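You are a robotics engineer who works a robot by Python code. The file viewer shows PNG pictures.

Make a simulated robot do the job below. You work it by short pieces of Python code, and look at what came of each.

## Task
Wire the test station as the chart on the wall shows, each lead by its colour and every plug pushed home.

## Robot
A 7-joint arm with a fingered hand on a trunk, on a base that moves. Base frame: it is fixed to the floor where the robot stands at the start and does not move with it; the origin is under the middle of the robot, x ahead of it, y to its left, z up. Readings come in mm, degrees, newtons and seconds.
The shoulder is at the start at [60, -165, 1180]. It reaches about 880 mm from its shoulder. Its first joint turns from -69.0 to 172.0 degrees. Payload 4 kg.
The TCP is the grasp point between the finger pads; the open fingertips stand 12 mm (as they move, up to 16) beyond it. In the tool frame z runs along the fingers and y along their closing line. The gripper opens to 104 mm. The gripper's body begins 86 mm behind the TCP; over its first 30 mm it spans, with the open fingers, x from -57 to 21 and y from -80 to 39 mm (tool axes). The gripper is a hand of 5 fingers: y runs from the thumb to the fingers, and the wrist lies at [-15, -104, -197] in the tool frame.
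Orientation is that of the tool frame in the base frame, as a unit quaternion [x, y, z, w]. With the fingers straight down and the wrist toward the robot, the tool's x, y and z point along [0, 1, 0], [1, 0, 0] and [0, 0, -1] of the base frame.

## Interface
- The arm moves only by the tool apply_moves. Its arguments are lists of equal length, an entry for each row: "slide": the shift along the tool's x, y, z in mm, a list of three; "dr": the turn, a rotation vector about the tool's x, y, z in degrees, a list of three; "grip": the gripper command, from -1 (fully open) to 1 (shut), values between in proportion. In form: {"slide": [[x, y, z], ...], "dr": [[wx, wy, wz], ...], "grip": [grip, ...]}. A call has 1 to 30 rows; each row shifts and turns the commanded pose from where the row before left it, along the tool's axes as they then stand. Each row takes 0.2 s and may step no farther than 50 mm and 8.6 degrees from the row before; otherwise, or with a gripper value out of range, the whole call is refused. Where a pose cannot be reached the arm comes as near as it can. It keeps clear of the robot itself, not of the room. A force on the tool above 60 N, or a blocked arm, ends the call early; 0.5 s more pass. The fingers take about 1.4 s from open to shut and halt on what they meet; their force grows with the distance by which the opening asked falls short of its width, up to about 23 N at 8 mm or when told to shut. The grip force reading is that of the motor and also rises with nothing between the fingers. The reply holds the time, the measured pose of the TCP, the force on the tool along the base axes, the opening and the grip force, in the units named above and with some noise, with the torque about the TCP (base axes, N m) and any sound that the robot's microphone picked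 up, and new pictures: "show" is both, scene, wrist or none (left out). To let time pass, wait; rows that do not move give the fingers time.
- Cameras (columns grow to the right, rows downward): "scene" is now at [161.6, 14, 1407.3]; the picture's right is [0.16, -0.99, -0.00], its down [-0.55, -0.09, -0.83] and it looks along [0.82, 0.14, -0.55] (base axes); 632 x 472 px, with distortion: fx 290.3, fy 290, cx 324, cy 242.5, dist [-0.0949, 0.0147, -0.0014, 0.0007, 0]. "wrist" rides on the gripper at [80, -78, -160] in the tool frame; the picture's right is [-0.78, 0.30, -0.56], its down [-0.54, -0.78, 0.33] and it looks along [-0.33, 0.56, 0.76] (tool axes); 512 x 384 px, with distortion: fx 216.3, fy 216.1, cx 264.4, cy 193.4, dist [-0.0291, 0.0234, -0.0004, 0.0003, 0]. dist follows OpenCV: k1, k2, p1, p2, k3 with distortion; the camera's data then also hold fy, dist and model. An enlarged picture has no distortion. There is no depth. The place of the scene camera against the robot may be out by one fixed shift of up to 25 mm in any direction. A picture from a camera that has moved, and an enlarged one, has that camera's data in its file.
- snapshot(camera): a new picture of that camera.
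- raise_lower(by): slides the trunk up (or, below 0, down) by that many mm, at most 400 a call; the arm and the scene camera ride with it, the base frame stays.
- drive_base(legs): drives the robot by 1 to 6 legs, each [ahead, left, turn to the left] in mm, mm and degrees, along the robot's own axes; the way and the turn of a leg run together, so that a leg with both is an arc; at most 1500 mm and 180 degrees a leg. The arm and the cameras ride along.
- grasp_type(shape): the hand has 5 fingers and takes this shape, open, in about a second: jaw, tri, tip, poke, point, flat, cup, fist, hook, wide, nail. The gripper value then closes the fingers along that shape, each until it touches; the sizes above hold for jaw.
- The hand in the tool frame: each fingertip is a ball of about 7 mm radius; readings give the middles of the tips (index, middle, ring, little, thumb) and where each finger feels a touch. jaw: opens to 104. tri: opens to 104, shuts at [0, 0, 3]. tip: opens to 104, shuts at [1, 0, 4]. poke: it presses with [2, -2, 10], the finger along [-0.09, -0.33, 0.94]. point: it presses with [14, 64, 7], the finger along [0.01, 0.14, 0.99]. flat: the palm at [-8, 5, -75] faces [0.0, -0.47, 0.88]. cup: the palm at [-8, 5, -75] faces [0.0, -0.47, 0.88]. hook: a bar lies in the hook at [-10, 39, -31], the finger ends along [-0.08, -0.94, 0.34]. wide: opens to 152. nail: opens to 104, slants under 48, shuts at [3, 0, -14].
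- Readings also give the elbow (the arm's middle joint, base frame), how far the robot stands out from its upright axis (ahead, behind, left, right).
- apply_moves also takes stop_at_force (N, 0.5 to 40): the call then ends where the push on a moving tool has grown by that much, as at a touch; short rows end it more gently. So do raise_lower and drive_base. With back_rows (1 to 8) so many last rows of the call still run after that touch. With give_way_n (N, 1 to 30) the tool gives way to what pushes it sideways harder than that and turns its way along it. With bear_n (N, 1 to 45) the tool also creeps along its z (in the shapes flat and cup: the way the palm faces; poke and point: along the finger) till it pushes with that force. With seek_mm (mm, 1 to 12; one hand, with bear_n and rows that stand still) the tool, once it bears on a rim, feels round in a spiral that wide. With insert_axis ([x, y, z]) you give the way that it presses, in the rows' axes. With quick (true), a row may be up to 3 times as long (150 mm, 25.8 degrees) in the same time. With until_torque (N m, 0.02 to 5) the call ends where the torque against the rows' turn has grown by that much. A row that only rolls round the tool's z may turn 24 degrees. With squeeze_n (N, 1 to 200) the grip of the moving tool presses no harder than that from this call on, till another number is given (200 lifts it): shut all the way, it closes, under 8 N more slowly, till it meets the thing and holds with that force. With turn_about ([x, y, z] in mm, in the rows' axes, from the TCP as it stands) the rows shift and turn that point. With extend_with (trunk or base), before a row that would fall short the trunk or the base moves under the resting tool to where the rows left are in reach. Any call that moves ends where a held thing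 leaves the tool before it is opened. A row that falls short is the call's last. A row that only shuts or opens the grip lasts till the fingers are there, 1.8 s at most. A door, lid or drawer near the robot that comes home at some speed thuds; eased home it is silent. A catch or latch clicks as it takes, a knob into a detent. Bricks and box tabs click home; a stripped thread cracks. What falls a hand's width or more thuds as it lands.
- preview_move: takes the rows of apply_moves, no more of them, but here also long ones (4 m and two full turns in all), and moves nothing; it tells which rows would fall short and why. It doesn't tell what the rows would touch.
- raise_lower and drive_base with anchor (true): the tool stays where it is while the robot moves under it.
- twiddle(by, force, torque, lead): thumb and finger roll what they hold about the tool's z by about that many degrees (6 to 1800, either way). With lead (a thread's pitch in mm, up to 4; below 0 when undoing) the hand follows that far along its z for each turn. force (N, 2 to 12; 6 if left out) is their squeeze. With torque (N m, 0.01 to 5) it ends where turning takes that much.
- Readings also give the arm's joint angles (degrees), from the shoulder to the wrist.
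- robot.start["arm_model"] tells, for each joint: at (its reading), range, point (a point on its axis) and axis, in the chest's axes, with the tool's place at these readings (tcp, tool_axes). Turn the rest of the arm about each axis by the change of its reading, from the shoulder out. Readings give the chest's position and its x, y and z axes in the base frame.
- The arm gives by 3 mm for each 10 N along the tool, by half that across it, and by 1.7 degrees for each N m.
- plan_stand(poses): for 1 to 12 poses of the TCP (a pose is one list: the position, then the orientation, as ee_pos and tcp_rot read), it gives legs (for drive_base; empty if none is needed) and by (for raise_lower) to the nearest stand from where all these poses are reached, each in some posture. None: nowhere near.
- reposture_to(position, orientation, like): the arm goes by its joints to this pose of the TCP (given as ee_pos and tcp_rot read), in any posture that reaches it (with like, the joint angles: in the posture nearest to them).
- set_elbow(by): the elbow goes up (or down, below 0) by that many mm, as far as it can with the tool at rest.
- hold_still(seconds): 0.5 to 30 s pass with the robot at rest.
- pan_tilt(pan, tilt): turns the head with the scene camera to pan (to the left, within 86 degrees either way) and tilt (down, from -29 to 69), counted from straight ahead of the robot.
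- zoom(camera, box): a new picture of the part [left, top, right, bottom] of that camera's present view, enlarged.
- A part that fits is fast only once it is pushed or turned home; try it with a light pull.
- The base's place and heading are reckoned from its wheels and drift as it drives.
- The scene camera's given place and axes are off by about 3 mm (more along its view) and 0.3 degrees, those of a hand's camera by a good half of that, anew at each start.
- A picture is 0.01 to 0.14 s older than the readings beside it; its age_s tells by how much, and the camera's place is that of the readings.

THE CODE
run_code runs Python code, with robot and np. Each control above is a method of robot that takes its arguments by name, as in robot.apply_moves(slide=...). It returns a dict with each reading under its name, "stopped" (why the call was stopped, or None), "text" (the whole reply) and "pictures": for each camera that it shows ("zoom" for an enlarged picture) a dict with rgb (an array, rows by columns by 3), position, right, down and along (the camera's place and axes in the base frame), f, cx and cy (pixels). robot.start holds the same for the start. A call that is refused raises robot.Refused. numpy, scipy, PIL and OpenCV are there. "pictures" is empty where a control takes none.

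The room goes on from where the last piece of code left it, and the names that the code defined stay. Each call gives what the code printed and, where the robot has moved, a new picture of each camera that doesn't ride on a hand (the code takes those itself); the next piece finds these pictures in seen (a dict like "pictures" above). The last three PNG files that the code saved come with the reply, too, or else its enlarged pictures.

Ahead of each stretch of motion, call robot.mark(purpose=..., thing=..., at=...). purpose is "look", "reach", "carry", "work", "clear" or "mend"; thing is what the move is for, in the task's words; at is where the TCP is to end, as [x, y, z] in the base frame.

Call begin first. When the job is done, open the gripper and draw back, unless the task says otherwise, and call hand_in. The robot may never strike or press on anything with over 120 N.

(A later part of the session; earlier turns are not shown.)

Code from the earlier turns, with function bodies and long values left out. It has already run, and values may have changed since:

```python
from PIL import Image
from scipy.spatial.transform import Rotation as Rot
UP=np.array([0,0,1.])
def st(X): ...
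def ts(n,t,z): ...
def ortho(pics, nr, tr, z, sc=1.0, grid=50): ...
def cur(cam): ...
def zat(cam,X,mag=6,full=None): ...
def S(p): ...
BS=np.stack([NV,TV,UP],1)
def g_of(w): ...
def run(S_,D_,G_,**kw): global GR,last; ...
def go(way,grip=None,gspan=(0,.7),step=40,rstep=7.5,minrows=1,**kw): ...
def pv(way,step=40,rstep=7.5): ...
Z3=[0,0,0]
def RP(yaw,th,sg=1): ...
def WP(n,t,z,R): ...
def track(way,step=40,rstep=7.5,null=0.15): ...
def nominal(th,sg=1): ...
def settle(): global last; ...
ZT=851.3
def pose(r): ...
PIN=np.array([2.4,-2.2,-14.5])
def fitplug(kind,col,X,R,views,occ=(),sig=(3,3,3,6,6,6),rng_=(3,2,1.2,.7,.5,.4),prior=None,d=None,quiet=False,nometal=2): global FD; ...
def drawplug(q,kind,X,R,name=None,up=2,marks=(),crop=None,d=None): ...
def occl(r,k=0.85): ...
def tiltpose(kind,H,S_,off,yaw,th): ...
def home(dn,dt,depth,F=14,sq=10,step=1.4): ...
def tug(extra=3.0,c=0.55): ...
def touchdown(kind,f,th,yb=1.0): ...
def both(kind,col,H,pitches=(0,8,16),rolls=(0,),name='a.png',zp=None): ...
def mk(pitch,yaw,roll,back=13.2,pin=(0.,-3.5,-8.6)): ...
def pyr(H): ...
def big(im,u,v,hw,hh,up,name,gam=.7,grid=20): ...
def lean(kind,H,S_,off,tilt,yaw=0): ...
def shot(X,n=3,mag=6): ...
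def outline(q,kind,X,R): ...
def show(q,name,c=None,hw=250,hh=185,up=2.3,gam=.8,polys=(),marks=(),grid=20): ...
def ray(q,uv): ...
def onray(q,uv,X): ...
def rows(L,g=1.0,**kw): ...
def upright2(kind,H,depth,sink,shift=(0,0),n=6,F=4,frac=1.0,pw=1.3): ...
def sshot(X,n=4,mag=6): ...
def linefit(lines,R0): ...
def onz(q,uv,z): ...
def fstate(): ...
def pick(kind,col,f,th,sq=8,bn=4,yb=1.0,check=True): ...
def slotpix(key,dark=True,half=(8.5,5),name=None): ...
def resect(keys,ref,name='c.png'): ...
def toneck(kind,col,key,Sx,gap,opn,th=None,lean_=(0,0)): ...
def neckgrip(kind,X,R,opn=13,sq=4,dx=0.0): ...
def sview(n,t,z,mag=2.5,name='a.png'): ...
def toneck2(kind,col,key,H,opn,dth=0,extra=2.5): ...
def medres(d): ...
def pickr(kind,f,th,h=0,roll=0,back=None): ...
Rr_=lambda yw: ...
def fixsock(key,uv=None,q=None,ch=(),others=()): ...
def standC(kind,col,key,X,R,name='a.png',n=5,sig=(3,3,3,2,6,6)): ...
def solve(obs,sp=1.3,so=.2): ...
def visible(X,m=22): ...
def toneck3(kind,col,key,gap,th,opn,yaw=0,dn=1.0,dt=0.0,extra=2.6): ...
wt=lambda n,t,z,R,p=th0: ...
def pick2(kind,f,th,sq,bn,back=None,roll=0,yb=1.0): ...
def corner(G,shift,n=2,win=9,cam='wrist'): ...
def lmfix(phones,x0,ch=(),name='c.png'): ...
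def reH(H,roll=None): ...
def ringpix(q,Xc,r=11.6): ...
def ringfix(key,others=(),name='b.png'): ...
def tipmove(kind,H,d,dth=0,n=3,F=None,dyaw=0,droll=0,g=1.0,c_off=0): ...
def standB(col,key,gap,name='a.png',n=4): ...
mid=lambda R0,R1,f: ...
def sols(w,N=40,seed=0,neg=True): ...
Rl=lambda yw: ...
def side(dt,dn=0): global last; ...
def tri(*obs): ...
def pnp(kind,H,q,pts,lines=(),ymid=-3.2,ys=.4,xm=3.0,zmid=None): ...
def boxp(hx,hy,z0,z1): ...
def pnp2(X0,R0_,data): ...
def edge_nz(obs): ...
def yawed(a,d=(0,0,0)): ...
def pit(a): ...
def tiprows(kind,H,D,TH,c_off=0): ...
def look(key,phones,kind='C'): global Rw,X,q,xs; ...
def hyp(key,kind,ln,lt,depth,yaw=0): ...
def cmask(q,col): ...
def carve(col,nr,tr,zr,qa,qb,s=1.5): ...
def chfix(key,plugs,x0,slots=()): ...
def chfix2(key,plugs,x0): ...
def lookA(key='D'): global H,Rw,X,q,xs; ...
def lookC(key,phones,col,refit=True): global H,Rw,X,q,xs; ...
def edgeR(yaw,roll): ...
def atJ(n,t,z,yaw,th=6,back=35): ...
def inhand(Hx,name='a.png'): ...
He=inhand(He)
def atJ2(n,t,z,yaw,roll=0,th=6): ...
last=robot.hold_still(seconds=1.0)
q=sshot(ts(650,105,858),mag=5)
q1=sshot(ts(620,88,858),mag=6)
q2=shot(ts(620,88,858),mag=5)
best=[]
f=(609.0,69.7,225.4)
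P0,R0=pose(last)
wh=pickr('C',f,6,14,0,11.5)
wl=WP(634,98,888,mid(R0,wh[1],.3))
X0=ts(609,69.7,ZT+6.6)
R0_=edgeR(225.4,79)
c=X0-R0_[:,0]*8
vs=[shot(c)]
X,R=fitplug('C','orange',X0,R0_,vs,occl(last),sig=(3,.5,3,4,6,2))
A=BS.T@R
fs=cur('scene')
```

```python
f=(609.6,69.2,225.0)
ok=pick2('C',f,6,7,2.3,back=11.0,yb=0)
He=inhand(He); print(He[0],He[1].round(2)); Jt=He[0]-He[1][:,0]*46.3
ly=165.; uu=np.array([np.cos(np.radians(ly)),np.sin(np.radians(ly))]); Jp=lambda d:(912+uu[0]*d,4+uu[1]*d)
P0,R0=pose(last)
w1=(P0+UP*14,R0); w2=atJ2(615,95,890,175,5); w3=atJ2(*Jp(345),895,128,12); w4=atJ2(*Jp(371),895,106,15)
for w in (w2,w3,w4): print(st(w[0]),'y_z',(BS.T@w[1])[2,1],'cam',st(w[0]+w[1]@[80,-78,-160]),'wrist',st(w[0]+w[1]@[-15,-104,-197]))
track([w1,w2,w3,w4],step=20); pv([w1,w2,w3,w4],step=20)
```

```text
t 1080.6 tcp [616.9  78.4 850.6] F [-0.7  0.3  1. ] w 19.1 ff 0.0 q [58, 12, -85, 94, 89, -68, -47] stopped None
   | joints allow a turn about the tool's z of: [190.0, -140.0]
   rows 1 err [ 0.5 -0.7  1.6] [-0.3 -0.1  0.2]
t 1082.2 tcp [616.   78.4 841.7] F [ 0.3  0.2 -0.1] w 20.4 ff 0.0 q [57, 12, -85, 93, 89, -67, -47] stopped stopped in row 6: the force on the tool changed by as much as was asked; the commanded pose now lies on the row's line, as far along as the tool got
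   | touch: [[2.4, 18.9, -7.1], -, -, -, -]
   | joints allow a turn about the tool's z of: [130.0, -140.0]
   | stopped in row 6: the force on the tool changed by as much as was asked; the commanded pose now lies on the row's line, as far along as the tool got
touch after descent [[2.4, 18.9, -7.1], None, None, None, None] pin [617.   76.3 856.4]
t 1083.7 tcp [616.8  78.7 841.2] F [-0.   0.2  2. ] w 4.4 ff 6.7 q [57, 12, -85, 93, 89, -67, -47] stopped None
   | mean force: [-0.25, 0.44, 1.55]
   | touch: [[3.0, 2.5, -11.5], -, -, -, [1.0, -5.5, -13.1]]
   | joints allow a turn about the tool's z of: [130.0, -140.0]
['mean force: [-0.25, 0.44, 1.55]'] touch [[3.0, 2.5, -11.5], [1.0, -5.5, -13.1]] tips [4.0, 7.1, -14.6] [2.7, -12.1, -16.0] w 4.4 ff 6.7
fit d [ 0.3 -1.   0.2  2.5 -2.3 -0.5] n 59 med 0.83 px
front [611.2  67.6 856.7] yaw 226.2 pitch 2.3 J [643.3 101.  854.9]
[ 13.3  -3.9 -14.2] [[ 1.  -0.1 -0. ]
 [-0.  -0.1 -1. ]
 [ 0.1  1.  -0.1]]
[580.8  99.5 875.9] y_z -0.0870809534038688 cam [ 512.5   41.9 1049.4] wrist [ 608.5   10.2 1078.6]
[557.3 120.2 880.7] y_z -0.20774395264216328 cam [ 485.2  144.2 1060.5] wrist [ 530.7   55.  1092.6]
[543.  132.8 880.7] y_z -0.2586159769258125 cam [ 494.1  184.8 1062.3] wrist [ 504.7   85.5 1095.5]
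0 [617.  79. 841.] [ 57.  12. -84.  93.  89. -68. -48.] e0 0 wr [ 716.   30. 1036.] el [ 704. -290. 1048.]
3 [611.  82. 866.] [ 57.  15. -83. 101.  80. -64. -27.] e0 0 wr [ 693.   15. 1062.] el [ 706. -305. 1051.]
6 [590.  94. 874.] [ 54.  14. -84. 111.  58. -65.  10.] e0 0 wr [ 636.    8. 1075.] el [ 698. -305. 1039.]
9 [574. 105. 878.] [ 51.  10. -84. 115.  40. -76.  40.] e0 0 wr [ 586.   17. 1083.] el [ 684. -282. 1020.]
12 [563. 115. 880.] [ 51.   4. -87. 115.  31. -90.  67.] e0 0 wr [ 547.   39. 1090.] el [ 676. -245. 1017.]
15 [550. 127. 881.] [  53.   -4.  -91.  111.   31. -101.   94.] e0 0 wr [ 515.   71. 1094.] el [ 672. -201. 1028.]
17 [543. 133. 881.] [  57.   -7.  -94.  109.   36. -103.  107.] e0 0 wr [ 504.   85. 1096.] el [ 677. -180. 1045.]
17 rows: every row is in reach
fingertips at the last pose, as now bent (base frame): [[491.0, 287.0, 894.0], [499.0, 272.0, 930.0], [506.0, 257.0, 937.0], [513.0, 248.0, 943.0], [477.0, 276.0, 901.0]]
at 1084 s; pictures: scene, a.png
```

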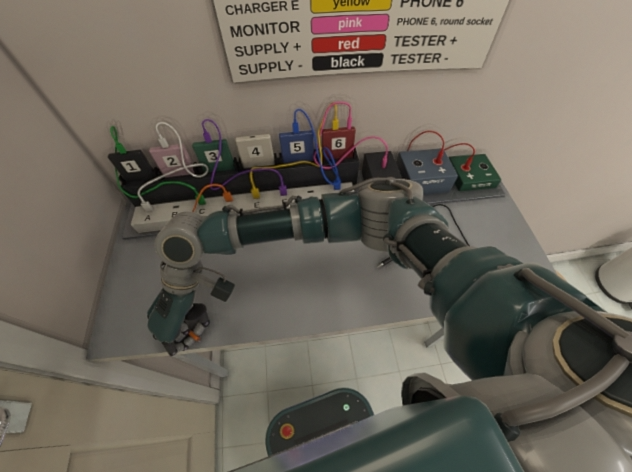

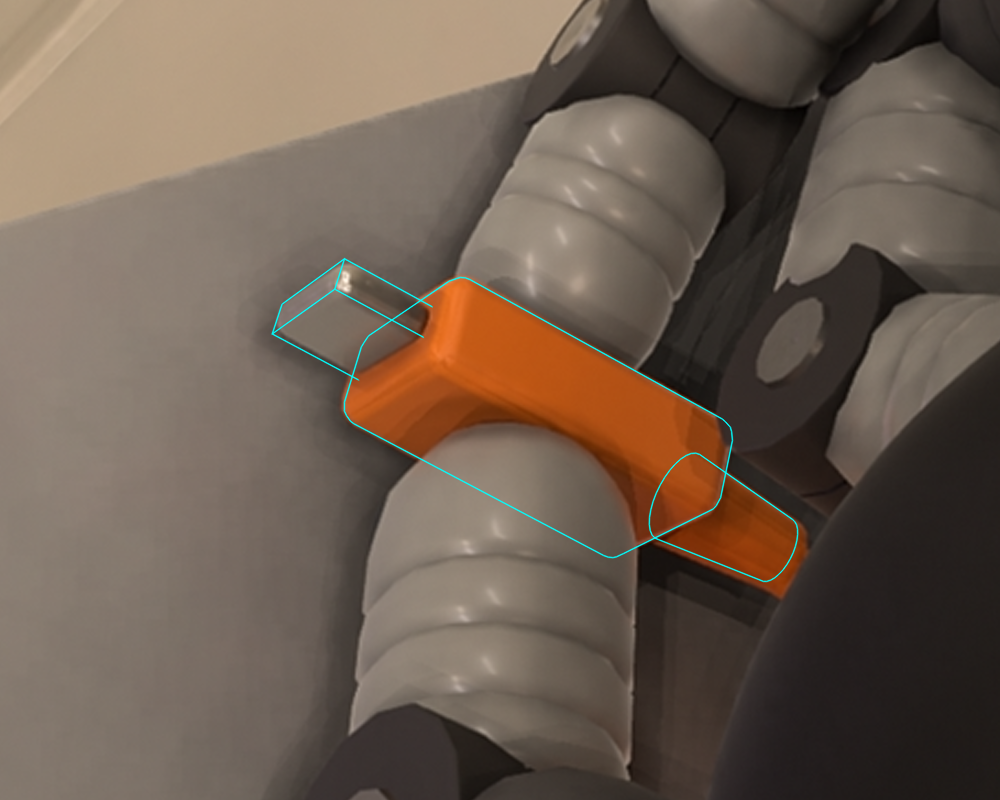

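```python
robot.mark(purpose='mend',thing='orange lead: bend the kink back',at=w4[0].tolist())
w4=atJ2(*Jp(371),895,105,15)
go([w1,w2,w3,w4],step=20); last=robot.hold_still(seconds=1.0); fstate()
P0,R0=pose(last); print('J',st(P0+R0@Jt))
He=inhand(He,'a.png')
fs=cur('scene'); Image.fromarray(ortho([S(fs),S(zat('scene',ts(590,100,893),3.5,fs)),S(zat('scene',ts(720,70,893),3.5,fs))],(500,900),(-40,220),893,2.4,grid=20)).save('b.png')
```

```text
t 1087.6 tcp [543.3 133.9 880.7] F [ 0.2 -0.7 -0.3] w 3.2 ff 6.6 q [48, -7, -88, 109, 27, -109, 100] stopped None
   | touch: [[1.5, 2.1, -11.2], -, -, -, [2.7, -5.3, -12.5]]
   | joints allow a turn about the tool's z of: [60.0, -230.0]
   rows 17 err [-0.3  1.   0. ] [ 0.1 -0.2  0.1]
['mean force: [0.22, 0.12, -0.22]'] touch [[2.2, 1.4, -13.3], [2.4, -5.0, -13.0]] tips [3.6, 7.0, -13.5] [2.3, -11.1, -15.4] w 3.1 ff 6.6
J [553.4 101.  895. ]
fit d [ 0.3  1.2  1.   3.9 -4.3  0.3] n 65 med 0.74 px
front [538.9 145.3 895.8] yaw 110.7 pitch 3.3 J [555.2 102.1 893.2]
at 1091 s; pictures: scene, a.png, b.png
```

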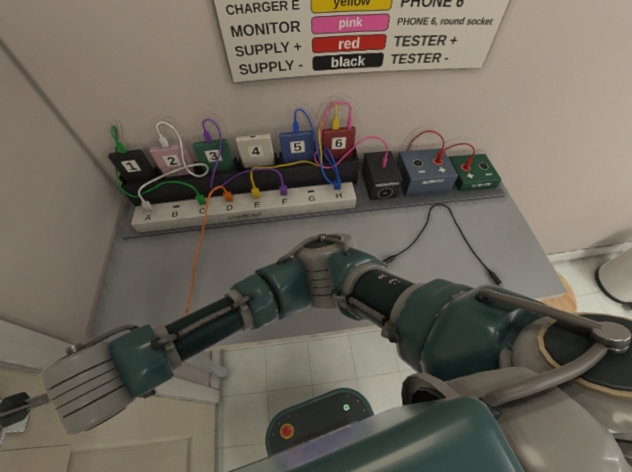

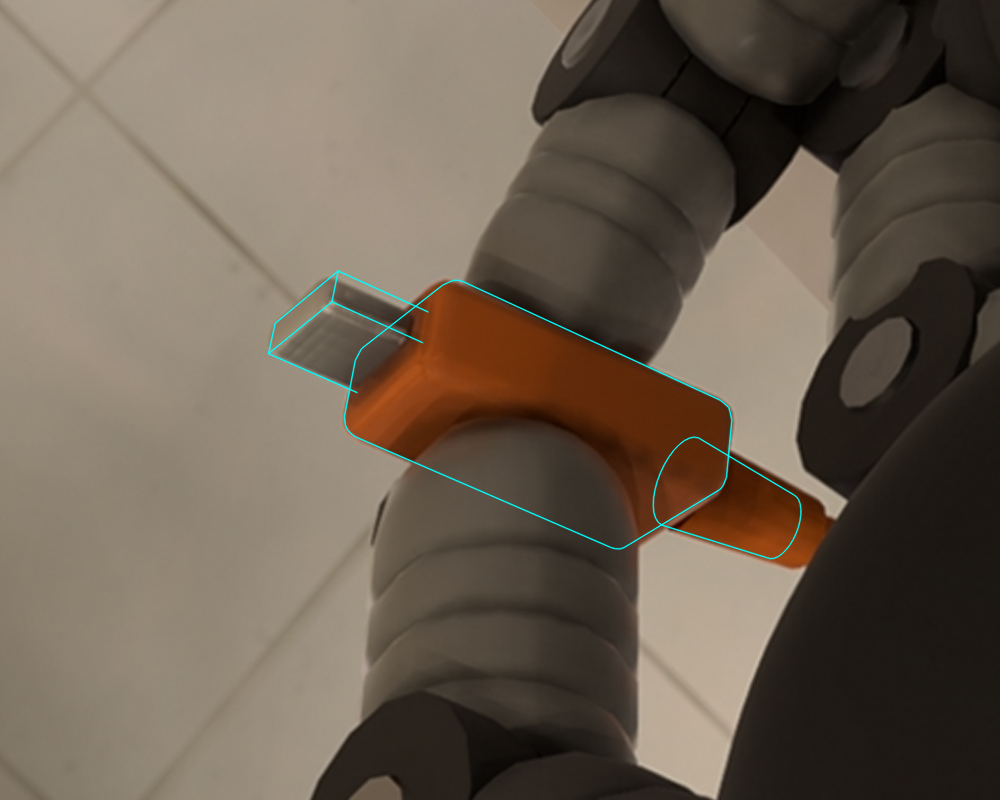

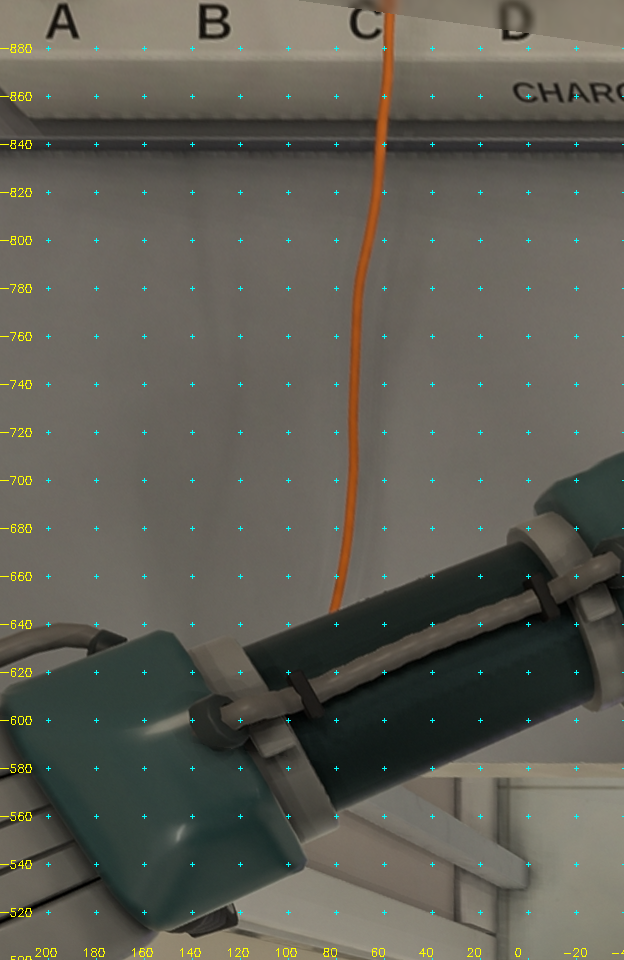

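```python
u=np.array([-0.975,0.22,0])
rows([u*2.3]*4,stop_at_force=1.5); last=robot.hold_still(seconds=1.0); fstate()
P0,R0=pose(last); Jt=He[0]-He[1][:,0]*46.3; print('J',st(P0+R0@Jt))
Rr=RP(172,4)@Rot.from_euler('x',40,degrees=True).as_matrix(); w=WP(628,105,874,Rr)
w1=atJ2(585,102,893,118,15); w2=atJ2(640,105,886,150,26)
pv([w1,w2,w],step=20)
robot.mark(purpose='mend',thing='orange lead, small plug: lay it flat',at=w[0].tolist())
go([w1,w2,w],step=20); last=robot.hold_still(seconds=1.0); fstate()
fs=cur('scene'); Image.fromarray(ortho([S(fs),S(zat('scene',ts(680,110,868),3.5,fs)),S(zat('scene',ts(780,110,860),3.5,fs))],(600,900),(0,220),866,3,grid=20)).save('a.png')
P0,R0=pose(last); q=shot(P0+R0@(PIN+[-20,-10,0]),mag=2.5); show(q,'b.png',grid=0)
```

```text
t 1095.6 tcp [534.9 137.4 881. ] F [ 0.6 -0.2 -0.5] w 2.3 ff 7.1 q [51, -8, -91, 109, 30, -108, 104] stopped None
   | touch: [[2.1, 1.3, -12.2], -, -, -, [3.6, -5.8, -11.4]]
   | joints allow a turn about the tool's z of: [60.0, -220.0]
['mean force: [0.12, 0.23, 0.05]'] touch [[2.7, 0.8, -13.1], [3.5, -5.7, -12.7]] tips [4.1, 5.4, -12.6] [2.3, -11.1, -15.4] w 2.1 ff 7.2
J [547.  105.5 893.4]
11 rows: every row is in reach
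fingertips at the last pose, as now bent (base frame): [[571.0, 279.0, 869.0], [583.0, 304.0, 908.0], [599.0, 309.0, 914.0], [610.0, 314.0, 918.0], [574.0, 267.0, 881.0]]
t 1099.9 tcp [625.4  95.9 861.8] F [ 0.2 -0.4  0.3] w 2.1 ff 7.0 q [65, -6, -90, 83, 70, -91, 19] stopped None
   | touch: [[2.5, 1.2, -12.5], -, -, -, [3.5, -6.4, -14.8]]
   | joints allow a turn about the tool's z of: [70.0, -70.0]
   rows 11 err [-3.  -1.3  0.5] [-0. -0. -0.]
['mean force: [0.24, 0.01, -0.07]'] touch [[3.3, 0.5, -13.4], [4.6, -6.1, -14.3]] tips [4.1, 5.4, -12.6] [2.3, -11.1, -15.4] w 2.1 ff 6.8
at 1101 s; pictures: scene, a.png, b.png
```

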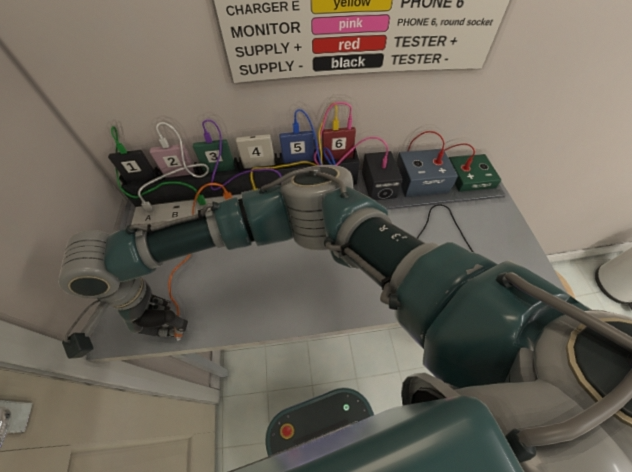

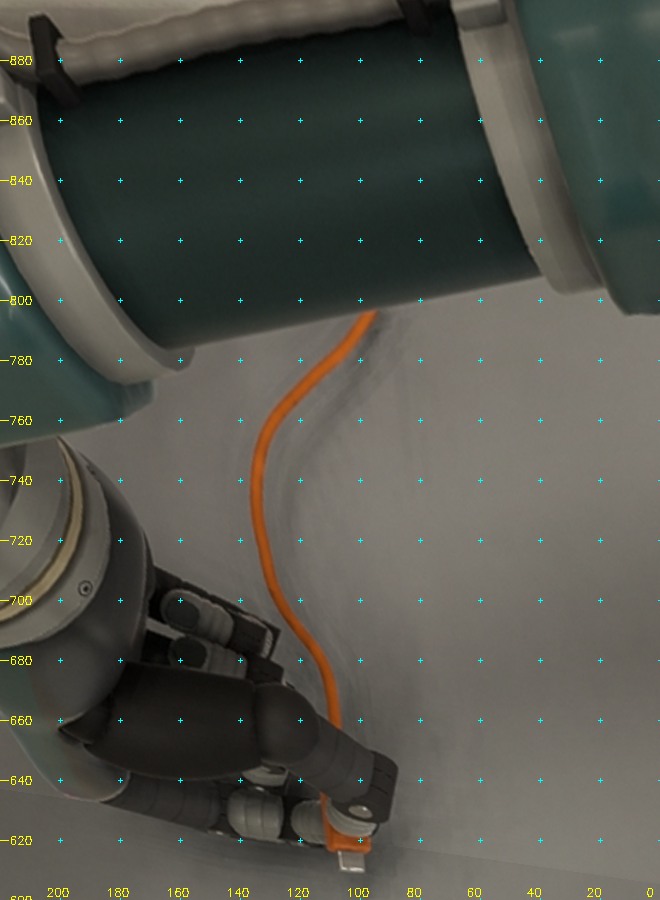

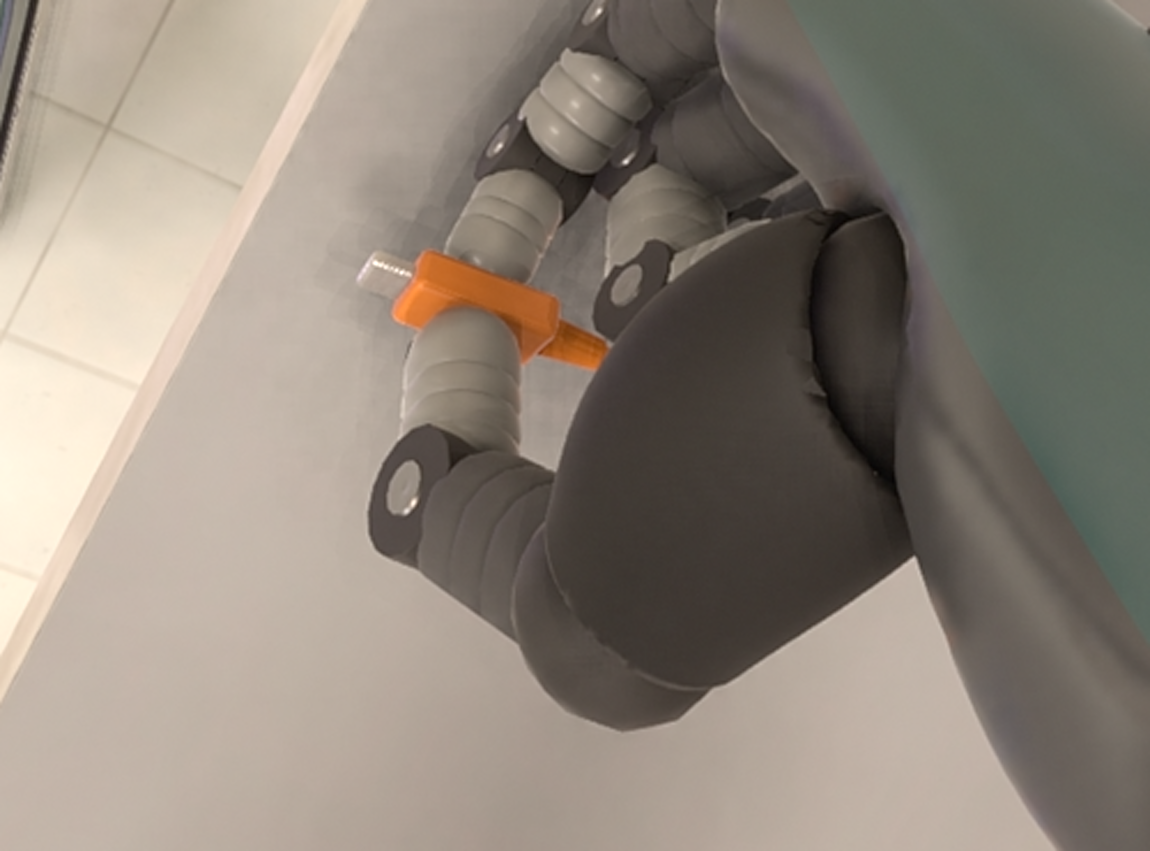

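```python
Rr=RP(148,4)@Rot.from_euler('x',38,degrees=True).as_matrix(); w=WP(652,155,873,Rr)
print('cam',st(w[0]+w[1]@[80,-78,-160]),'wrist',st(w[0]+w[1]@[-15,-104,-197]))
track([w],step=16); pv([w])
```

```text
cam [ 611.7  215.4 1039.3] wrist [ 696.   165.4 1077.8]
0 [626.  96. 862.] [ 67.  -6. -92.  83.  72. -89.  20.] e0 0 wr [ 662.  138. 1079.] el [ 708. -179. 1100.]
3 [642. 131. 861.] [ 70.  -9. -93.  75.  75. -84.  31.] e0 0 wr [ 686.  157. 1078.] el [ 706. -162. 1113.]
5 [649. 148. 860.] [ 70. -10. -93.  71.  75. -83.  36.] e0 0 wr [ 696.  165. 1078.] el [ 703. -153. 1115.]
5 rows: every row is in reach
fingertips at the last pose, as now bent (base frame): [[584.0, 337.0, 868.0], [606.0, 354.0, 908.0], [622.0, 352.0, 914.0], [635.0, 351.0, 917.0], [583.0, 324.0, 880.0]]
at 1101 s; pictures: scene
```

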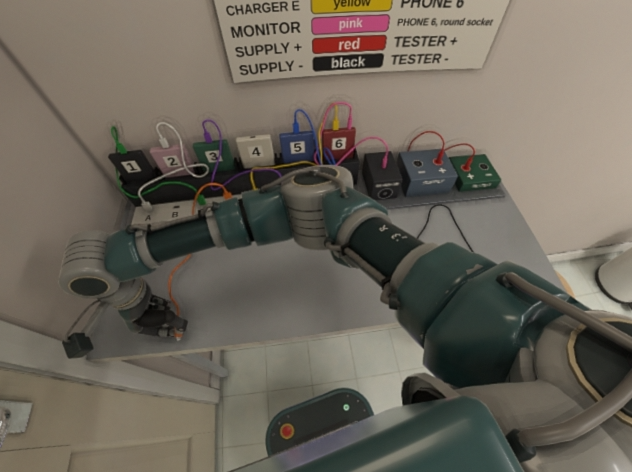

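```python
Rr=RP(143,4)@Rot.from_euler('x',38,degrees=True).as_matrix(); w=WP(658,176,872.5,Rr)
print('cam',st(w[0]+w[1]@[80,-78,-160]),'wrist',st(w[0]+w[1]@[-15,-104,-197]))
robot.mark(purpose='mend',thing='orange lead, small plug: lay it flat',at=w[0].tolist())
go([w],step=16); last=robot.hold_still(seconds=1.0); fstate()
fs=cur('scene'); Image.fromarray(ortho([S(fs),S(zat('scene',ts(680,160,868),3.5,fs)),S(zat('scene',ts(780,130,860),3.5,fs))],(600,900),(40,260),866,3,grid=20)).save('a.png')
```

```text
cam [ 623.1  239.7 1038.8] wrist [ 702.7  182.6 1077.3]
t 1102.7 tcp [656.9 168.4 860.3] F [-0.2 -1.1 -0.4] w 1.7 ff 7.3 q [65, -14, -86, 65, 68, -87, 37] stopped None
   | touch: [[2.9, 0.9, -13.2], -, -, -, [3.2, -6.5, -12.7]]
   | joints allow a turn about the tool's z of: [30.0, -60.0]
   rows 6 err [ 2.  -0.9  0.7] [0.  0.1 0.4]
['mean force: [-0.37, 0.13, -0.13]'] touch [[3.4, 0.7, -12.7], [3.2, -6.7, -13.1]] tips [4.1, 5.4, -12.6] [2.3, -11.1, -15.4] w 1.7 ff 6.5
at 1104 s; pictures: scene, a.png
```

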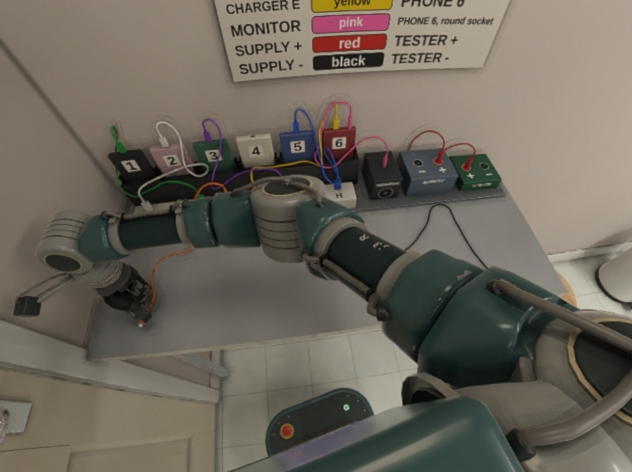

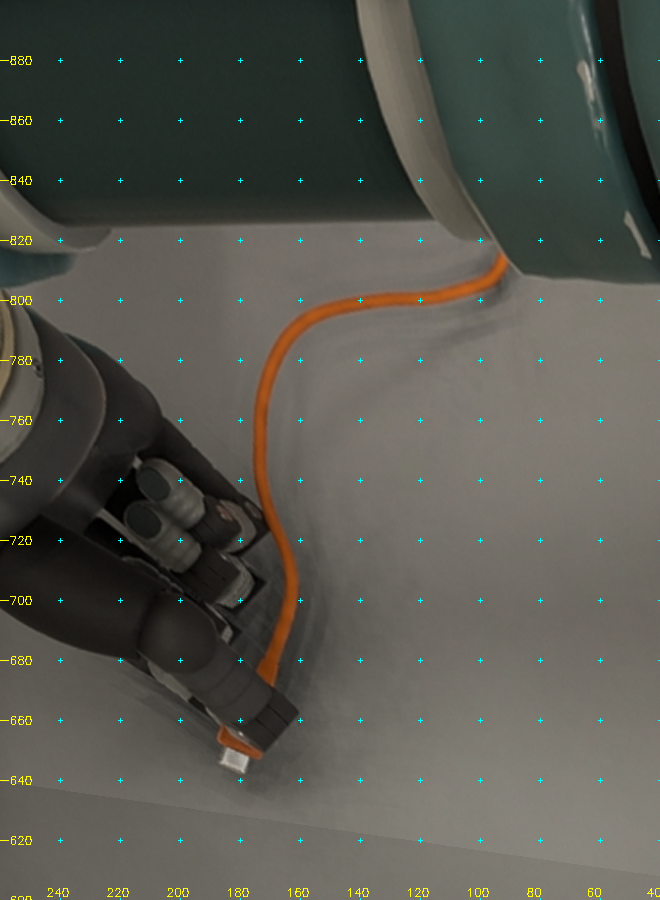

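```python
run([np.array([0,-3.5,0.]),np.array([0,-3.,0.]),Z3],[Z3]*3,[g_of(19)]*3); settle()
P0,R0=pose(last)
q=shot(P0+R0@(PIN+[8,5,8]),mag=3); show(q,'a.png',grid=0)
fs=cur('scene'); Image.fromarray(ortho([S(fs),S(zat('scene',ts(640,150,855),3.5,fs)),S(zat('scene',ts(760,130,855),3.5,fs))],(570,870),(40,260),855,3,grid=20)).save('b.png')
```

```text
t 1104.7 tcp [654.4 165.  863.9] F [ 1.4 -0.7 -0.9] w 16.8 ff 0.0 q [65, -13, -86, 67, 68, -88, 38] stopped None
   | joints allow a turn about the tool's z of: [40.0, -70.0]
at 1105 s; pictures: scene, a.png, b.png
```

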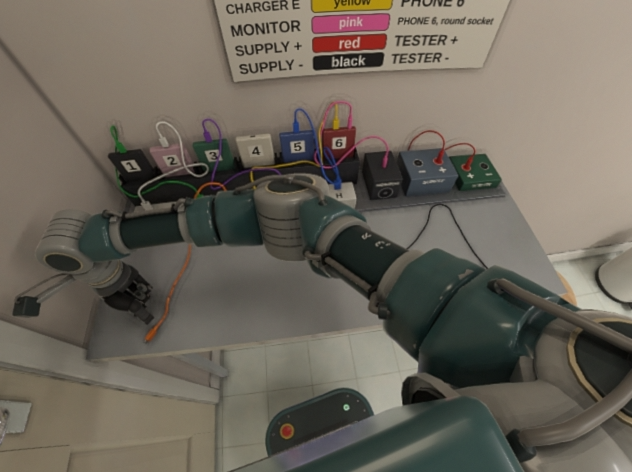

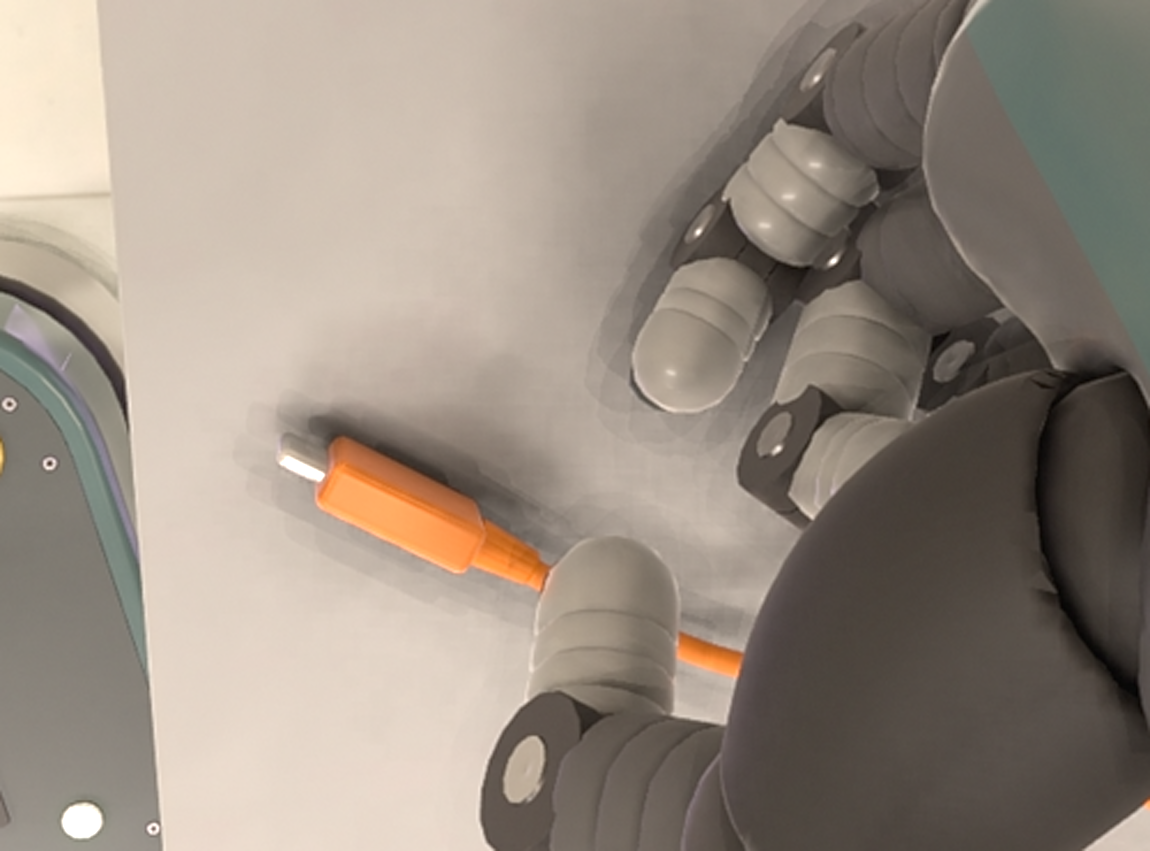

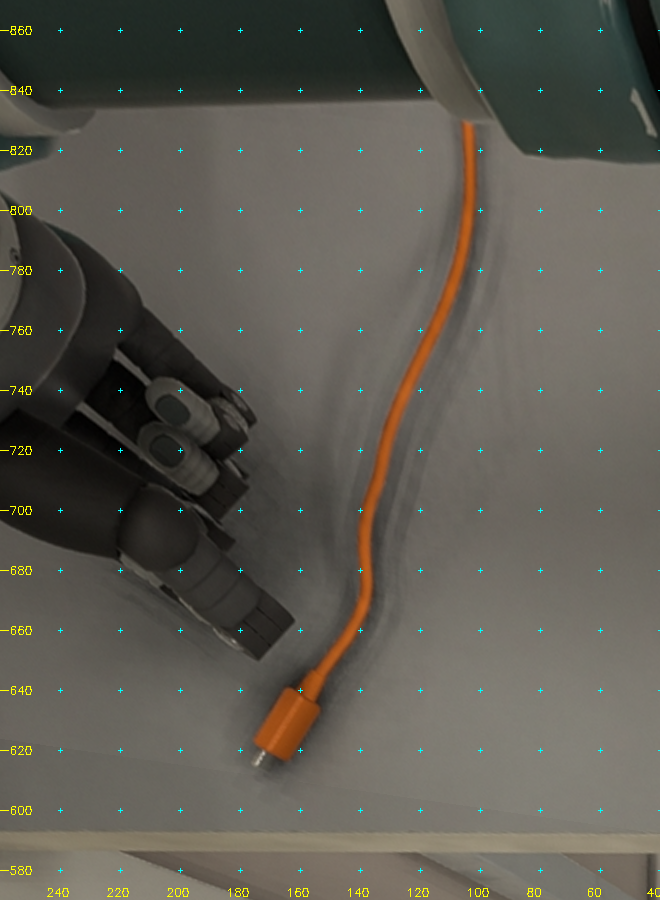

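```python
q1=sshot(ts(635,158,858),mag=6); q2=shot(ts(630,160,858),mag=5)
best=[]
for rl in (45,70,90,110,135):
    X0=ts(619,168,ZT+6.2); R0_=edgeR(150,rl)
    X,R=fitplug('C','orange',X0,R0_,[q1,q2],occl(last),sig=(5,5,5,10,8,10),rng_=(6,4,3,2,1.2,.7,.5,.4))
    A=BS.T@R; print(rl,st(X),'yaw %.1f pitch %.1f'%(np.degrees(np.arctan2(A[1,0],A[0,0]))%360,np.degrees(np.arcsin(A[2,0]))),'roll %.1f'%np.degrees(np.arctan2(-A[2,1],-A[2,2]))); best.append((X,R))
X,R=best[2]
Image.fromarray(np.hstack([drawplug(q,'C',X,R,up=2.2,crop=(640,640)) for q in (q1,q2)])).save('a.png')
show(sshot(ts(655,145,856),mag=6),'b.png',grid=0)
```

```text
fit d [  0.5   3.8   0.8 -22.3   0.2   3.4] n 229 med 0.32 px
45 [619.7 170.1 854.3] yaw 147.1 pitch -1.7 roll 22.6
fit d [ 0.8  1.6 -0.3 17.8  1.9  0.9] n 254 med 0.39 px
70 [618.8 169.1 856.1] yaw 148.0 pitch -0.5 roll 87.8
fit d [ 0.8  1.4 -0.9 -2.2  2.   0.6] n 254 med 0.39 px
90 [618.8 169.1 856.1] yaw 148.0 pitch -0.5 roll 87.8
fit d [ 0.4  3.1 -1.3 15.4  4.4  9.5] n 240 med 0.61 px
110 [618.7 168.4 854.1] yaw 150.5 pitch -10.5 roll 125.5
fit d [ 0.4  2.2 -2.5 -9.5  6.5  8.6] n 233 med 0.58 px
135 [618.8 168.3 854.1] yaw 150.6 pitch -10.8 roll 125.5
at 1105 s; pictures: a.png, b.png
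```

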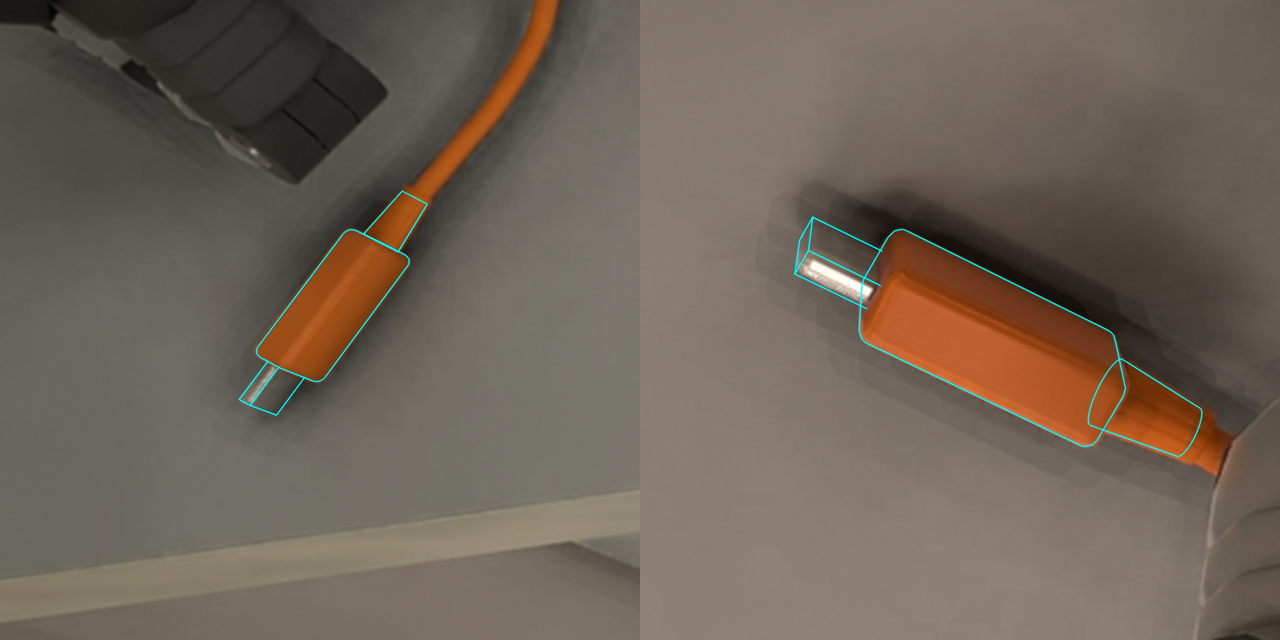

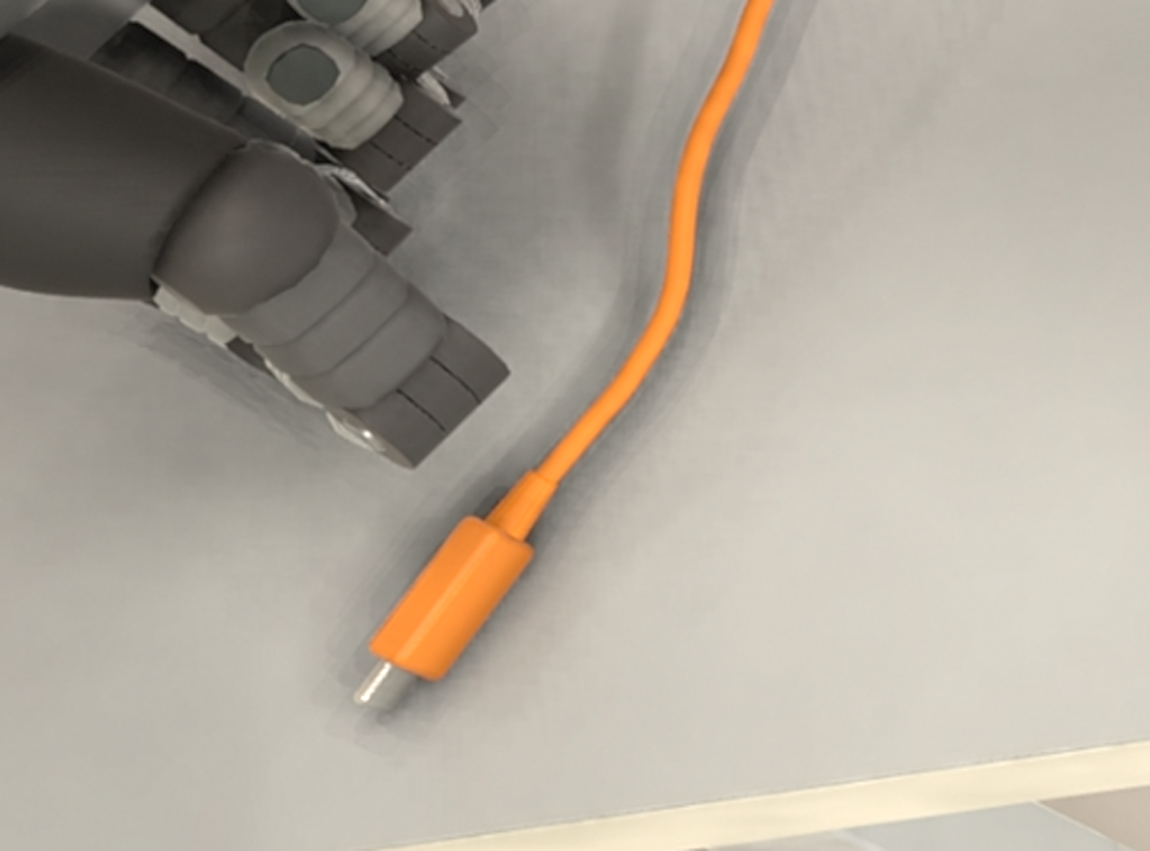

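```python
Hn=(np.array([13.3,-3.3,-13.8]),nominal(6)@Rot.from_euler('x',90,degrees=True).as_matrix()); He=Hn; Jt=He[0]-He[1][:,0]*46.3
def Jl(ly,d): return (912+np.cos(np.radians(ly))*d,4+np.sin(np.radians(ly))*d)
f=(618.8,169.1,148.0); wh=pickr('C',f,6,14,0,11.5)
way=[wh,atJ2(*Jl(165,310),905,180),atJ2(*Jl(195,320),910,225),atJ2(*Jl(218,345),905,262),atJ2(*Jl(222,372),900,276)]
for w in way: print(st(w[0]),'cam',st(w[0]+w[1]@[80,-78,-160]),'wrist',st(w[0]+w[1]@[-15,-104,-197]))
track(way,step=35); pv(way)
print([ (j['range']) for j in robot.start['arm_model']['joints']] if 'joints' in robot.start['arm_model'] else robot.start['arm_model'])
```

```text
[630.5 164.4 857.9] cam [ 535.8  131.6 1025.4] wrist [ 605.5   57.4 1052.3]
[578.   87.5 889.9] cam [ 515.2    9.5 1057.4] wrist [ 613.6  -16.5 1084.2]
[ 576.2 -100.9  894.9] cam [ 586.9 -200.5 1062.4] wrist [ 674.8 -149.3 1089.2]
[ 632.1 -242.1  889.9] cam [ 700.6 -315.2 1057.4] wrist [ 740.  -221.4 1084.2]
[ 635.9 -279.6  884.9] cam [ 720.  -333.9 1052.4] wrist [ 735.6 -233.4 1079.2]
0 [654. 165. 864.] [ 67. -13. -87.  67.  70. -86.  38.] e0 0 wr [ 703.  178. 1082.] el [ 692. -142. 1101.]
3 [644. 166. 859.] [ 66.  -2. -92.  89.  55. -73.  51.] e0 0 wr [ 653.  116. 1076.] el [ 712. -199. 1091.]
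6 [626. 162. 859.] [ 59.   6. -93. 105.  33. -64.  57.] e0 0 wr [ 609.   53. 1054.] el [ 707. -253. 1057.]
9 [584. 103. 887.] [ 63.  15. -93. 117.  47. -58.  34.] e0 0 wr [ 611.   -4. 1082.] el [ 720. -305. 1076.]
12 [569.  18. 893.] [ 65.  28. -94. 124.  69. -52.   1.] e0 0 wr [ 635.  -70. 1088.] el [ 720. -379. 1099.]
15 [574. -84. 895.] [ 64.  43. -91. 127.  91. -60. -39.] e0 0 wr [ 669. -140. 1089.] el [ 694. -458. 1117.]
18 [ 604. -176.  893.] [ 63.  52. -88. 124. 103. -77. -73.] e0 0 wr [ 714. -191. 1088.] el [ 667. -505. 1131.]
21 [ 634. -255.  889.] [  66.   57.  -90.  121.  104.  -92. -100.] e0 0 wr [ 741. -226. 1083.] el [ 654. -527. 1150.]
23 [ 636. -280.  885.] [  68.   59.  -94.  121.  102.  -95. -109.] e0 0 wr [ 736. -233. 1079.] el [ 652. -532. 1158.]
23 rows: every row is in reach
fingertips at the last pose, as now bent (base frame): [[674.0, -99.0, 900.0], [688.0, -77.0, 931.0], [684.0, -61.0, 939.0], [680.0, -49.0, 943.0], [706.0, -86.0, 901.0]]
{'at': [89.4, 49.13, -45.47, 114.06, -107.15, 111.72, -127.9], 'range': [[-66.0, 170.0], [-23.0, 147.0], [-147.0, 147.0], [2.0, 144.0], [-164.0, 164.0], [-115.0, 115.0], [-172.0, 172.0]], 'point': [[57.2, -91.7, 0.3], [57.2, -161.7, 0.5], [123.9, -238.8, 0.2], [290.6, -409.4, 13.3], [330.6, -344.0, 84.1], [380.8, -183.9, 222.6], [414.0, -184.1, 178.8]], 'axis': [[0.0, -1.0, 0.0028], [-0.0081, -0.0028, -1.0], [0.6543, -0.7562, -0.0032], [-0.5245, -0.4569, 0.7184], [0.2307, 0.736, 0.6364], [-0.6284, 0.6121, -0.4801], [0.6048, -0.0037, -0.7963]], 'slides': [False, False, False, False, False, False, False], 'tcp': [486.0, -169.8, 25.7], 'tool_axes': [[0.0, 1.0, -0.0046], [1.0, 0.0, 0.0038], [0.0038, -0.0046, -1.0]]}
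at 1105 s; pictures: scene
```

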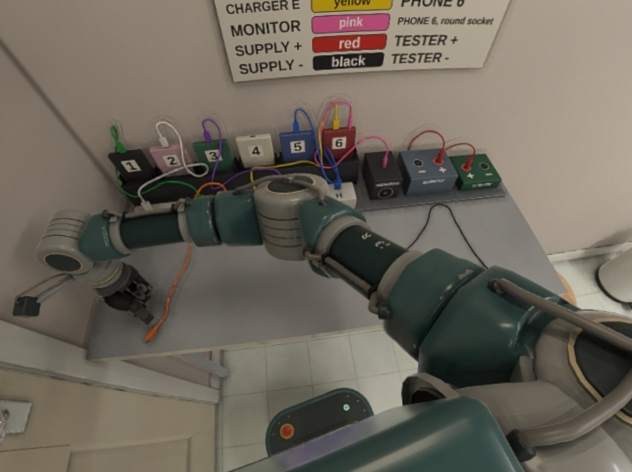

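```python
P0,R0=pose(last); wl=WP(644,168,883,mid(R0,wh[1],.4))
robot.mark(purpose='mend',thing='orange lead, small plug (stands on edge)',at=wh[0].tolist())
go([wl,wh],grip=g_of(20),step=20); settle()
X0=ts(618.8,169.1,ZT+6.2); R0_=edgeR(148,89); c=X0-R0_[:,0]*8
vs=[shot(c)]
X,R=fitplug('C','orange',X0,R0_,vs,occl(last),sig=(3,.4,3,4,6,2))
drawplug(vs[0],'C',X,R,'a.png',up=2.5,crop=(1000,800))
A=BS.T@R; f=(*st(X)[:2],np.degrees(np.arctan2(A[1,0],A[0,0]))%360); print(f,A.round(2))
show(sshot(ts(895,20,935),mag=4),'b.png',grid=0)
```

```text
t 1107.0 tcp [630.9 162.6 857.4] F [ 0.2 -0.2  0.5] w 20.1 ff 0.0 q [58, 5, -92, 104, 29, -67, 60] stopped None
   | joints allow a turn about the tool's z of: [70.0, -150.0]
   rows 6 err [ 0.5 -1.8 -0.5] [ 0.2 -0.4  0.4]
fit d [ 0.4  0.1  1.5  2.  -0.3  0.2] n 97 med 0.49 px
(np.float64(617.6734933287125), np.float64(168.02957717132512), np.float64(148.3383944343201)) [[-0.8 -0.  -0.5]
 [ 0.5 -0.  -0.8]
 [-0.  -1.   0. ]]
at 1108 s; pictures: scene, a.png, b.png
```

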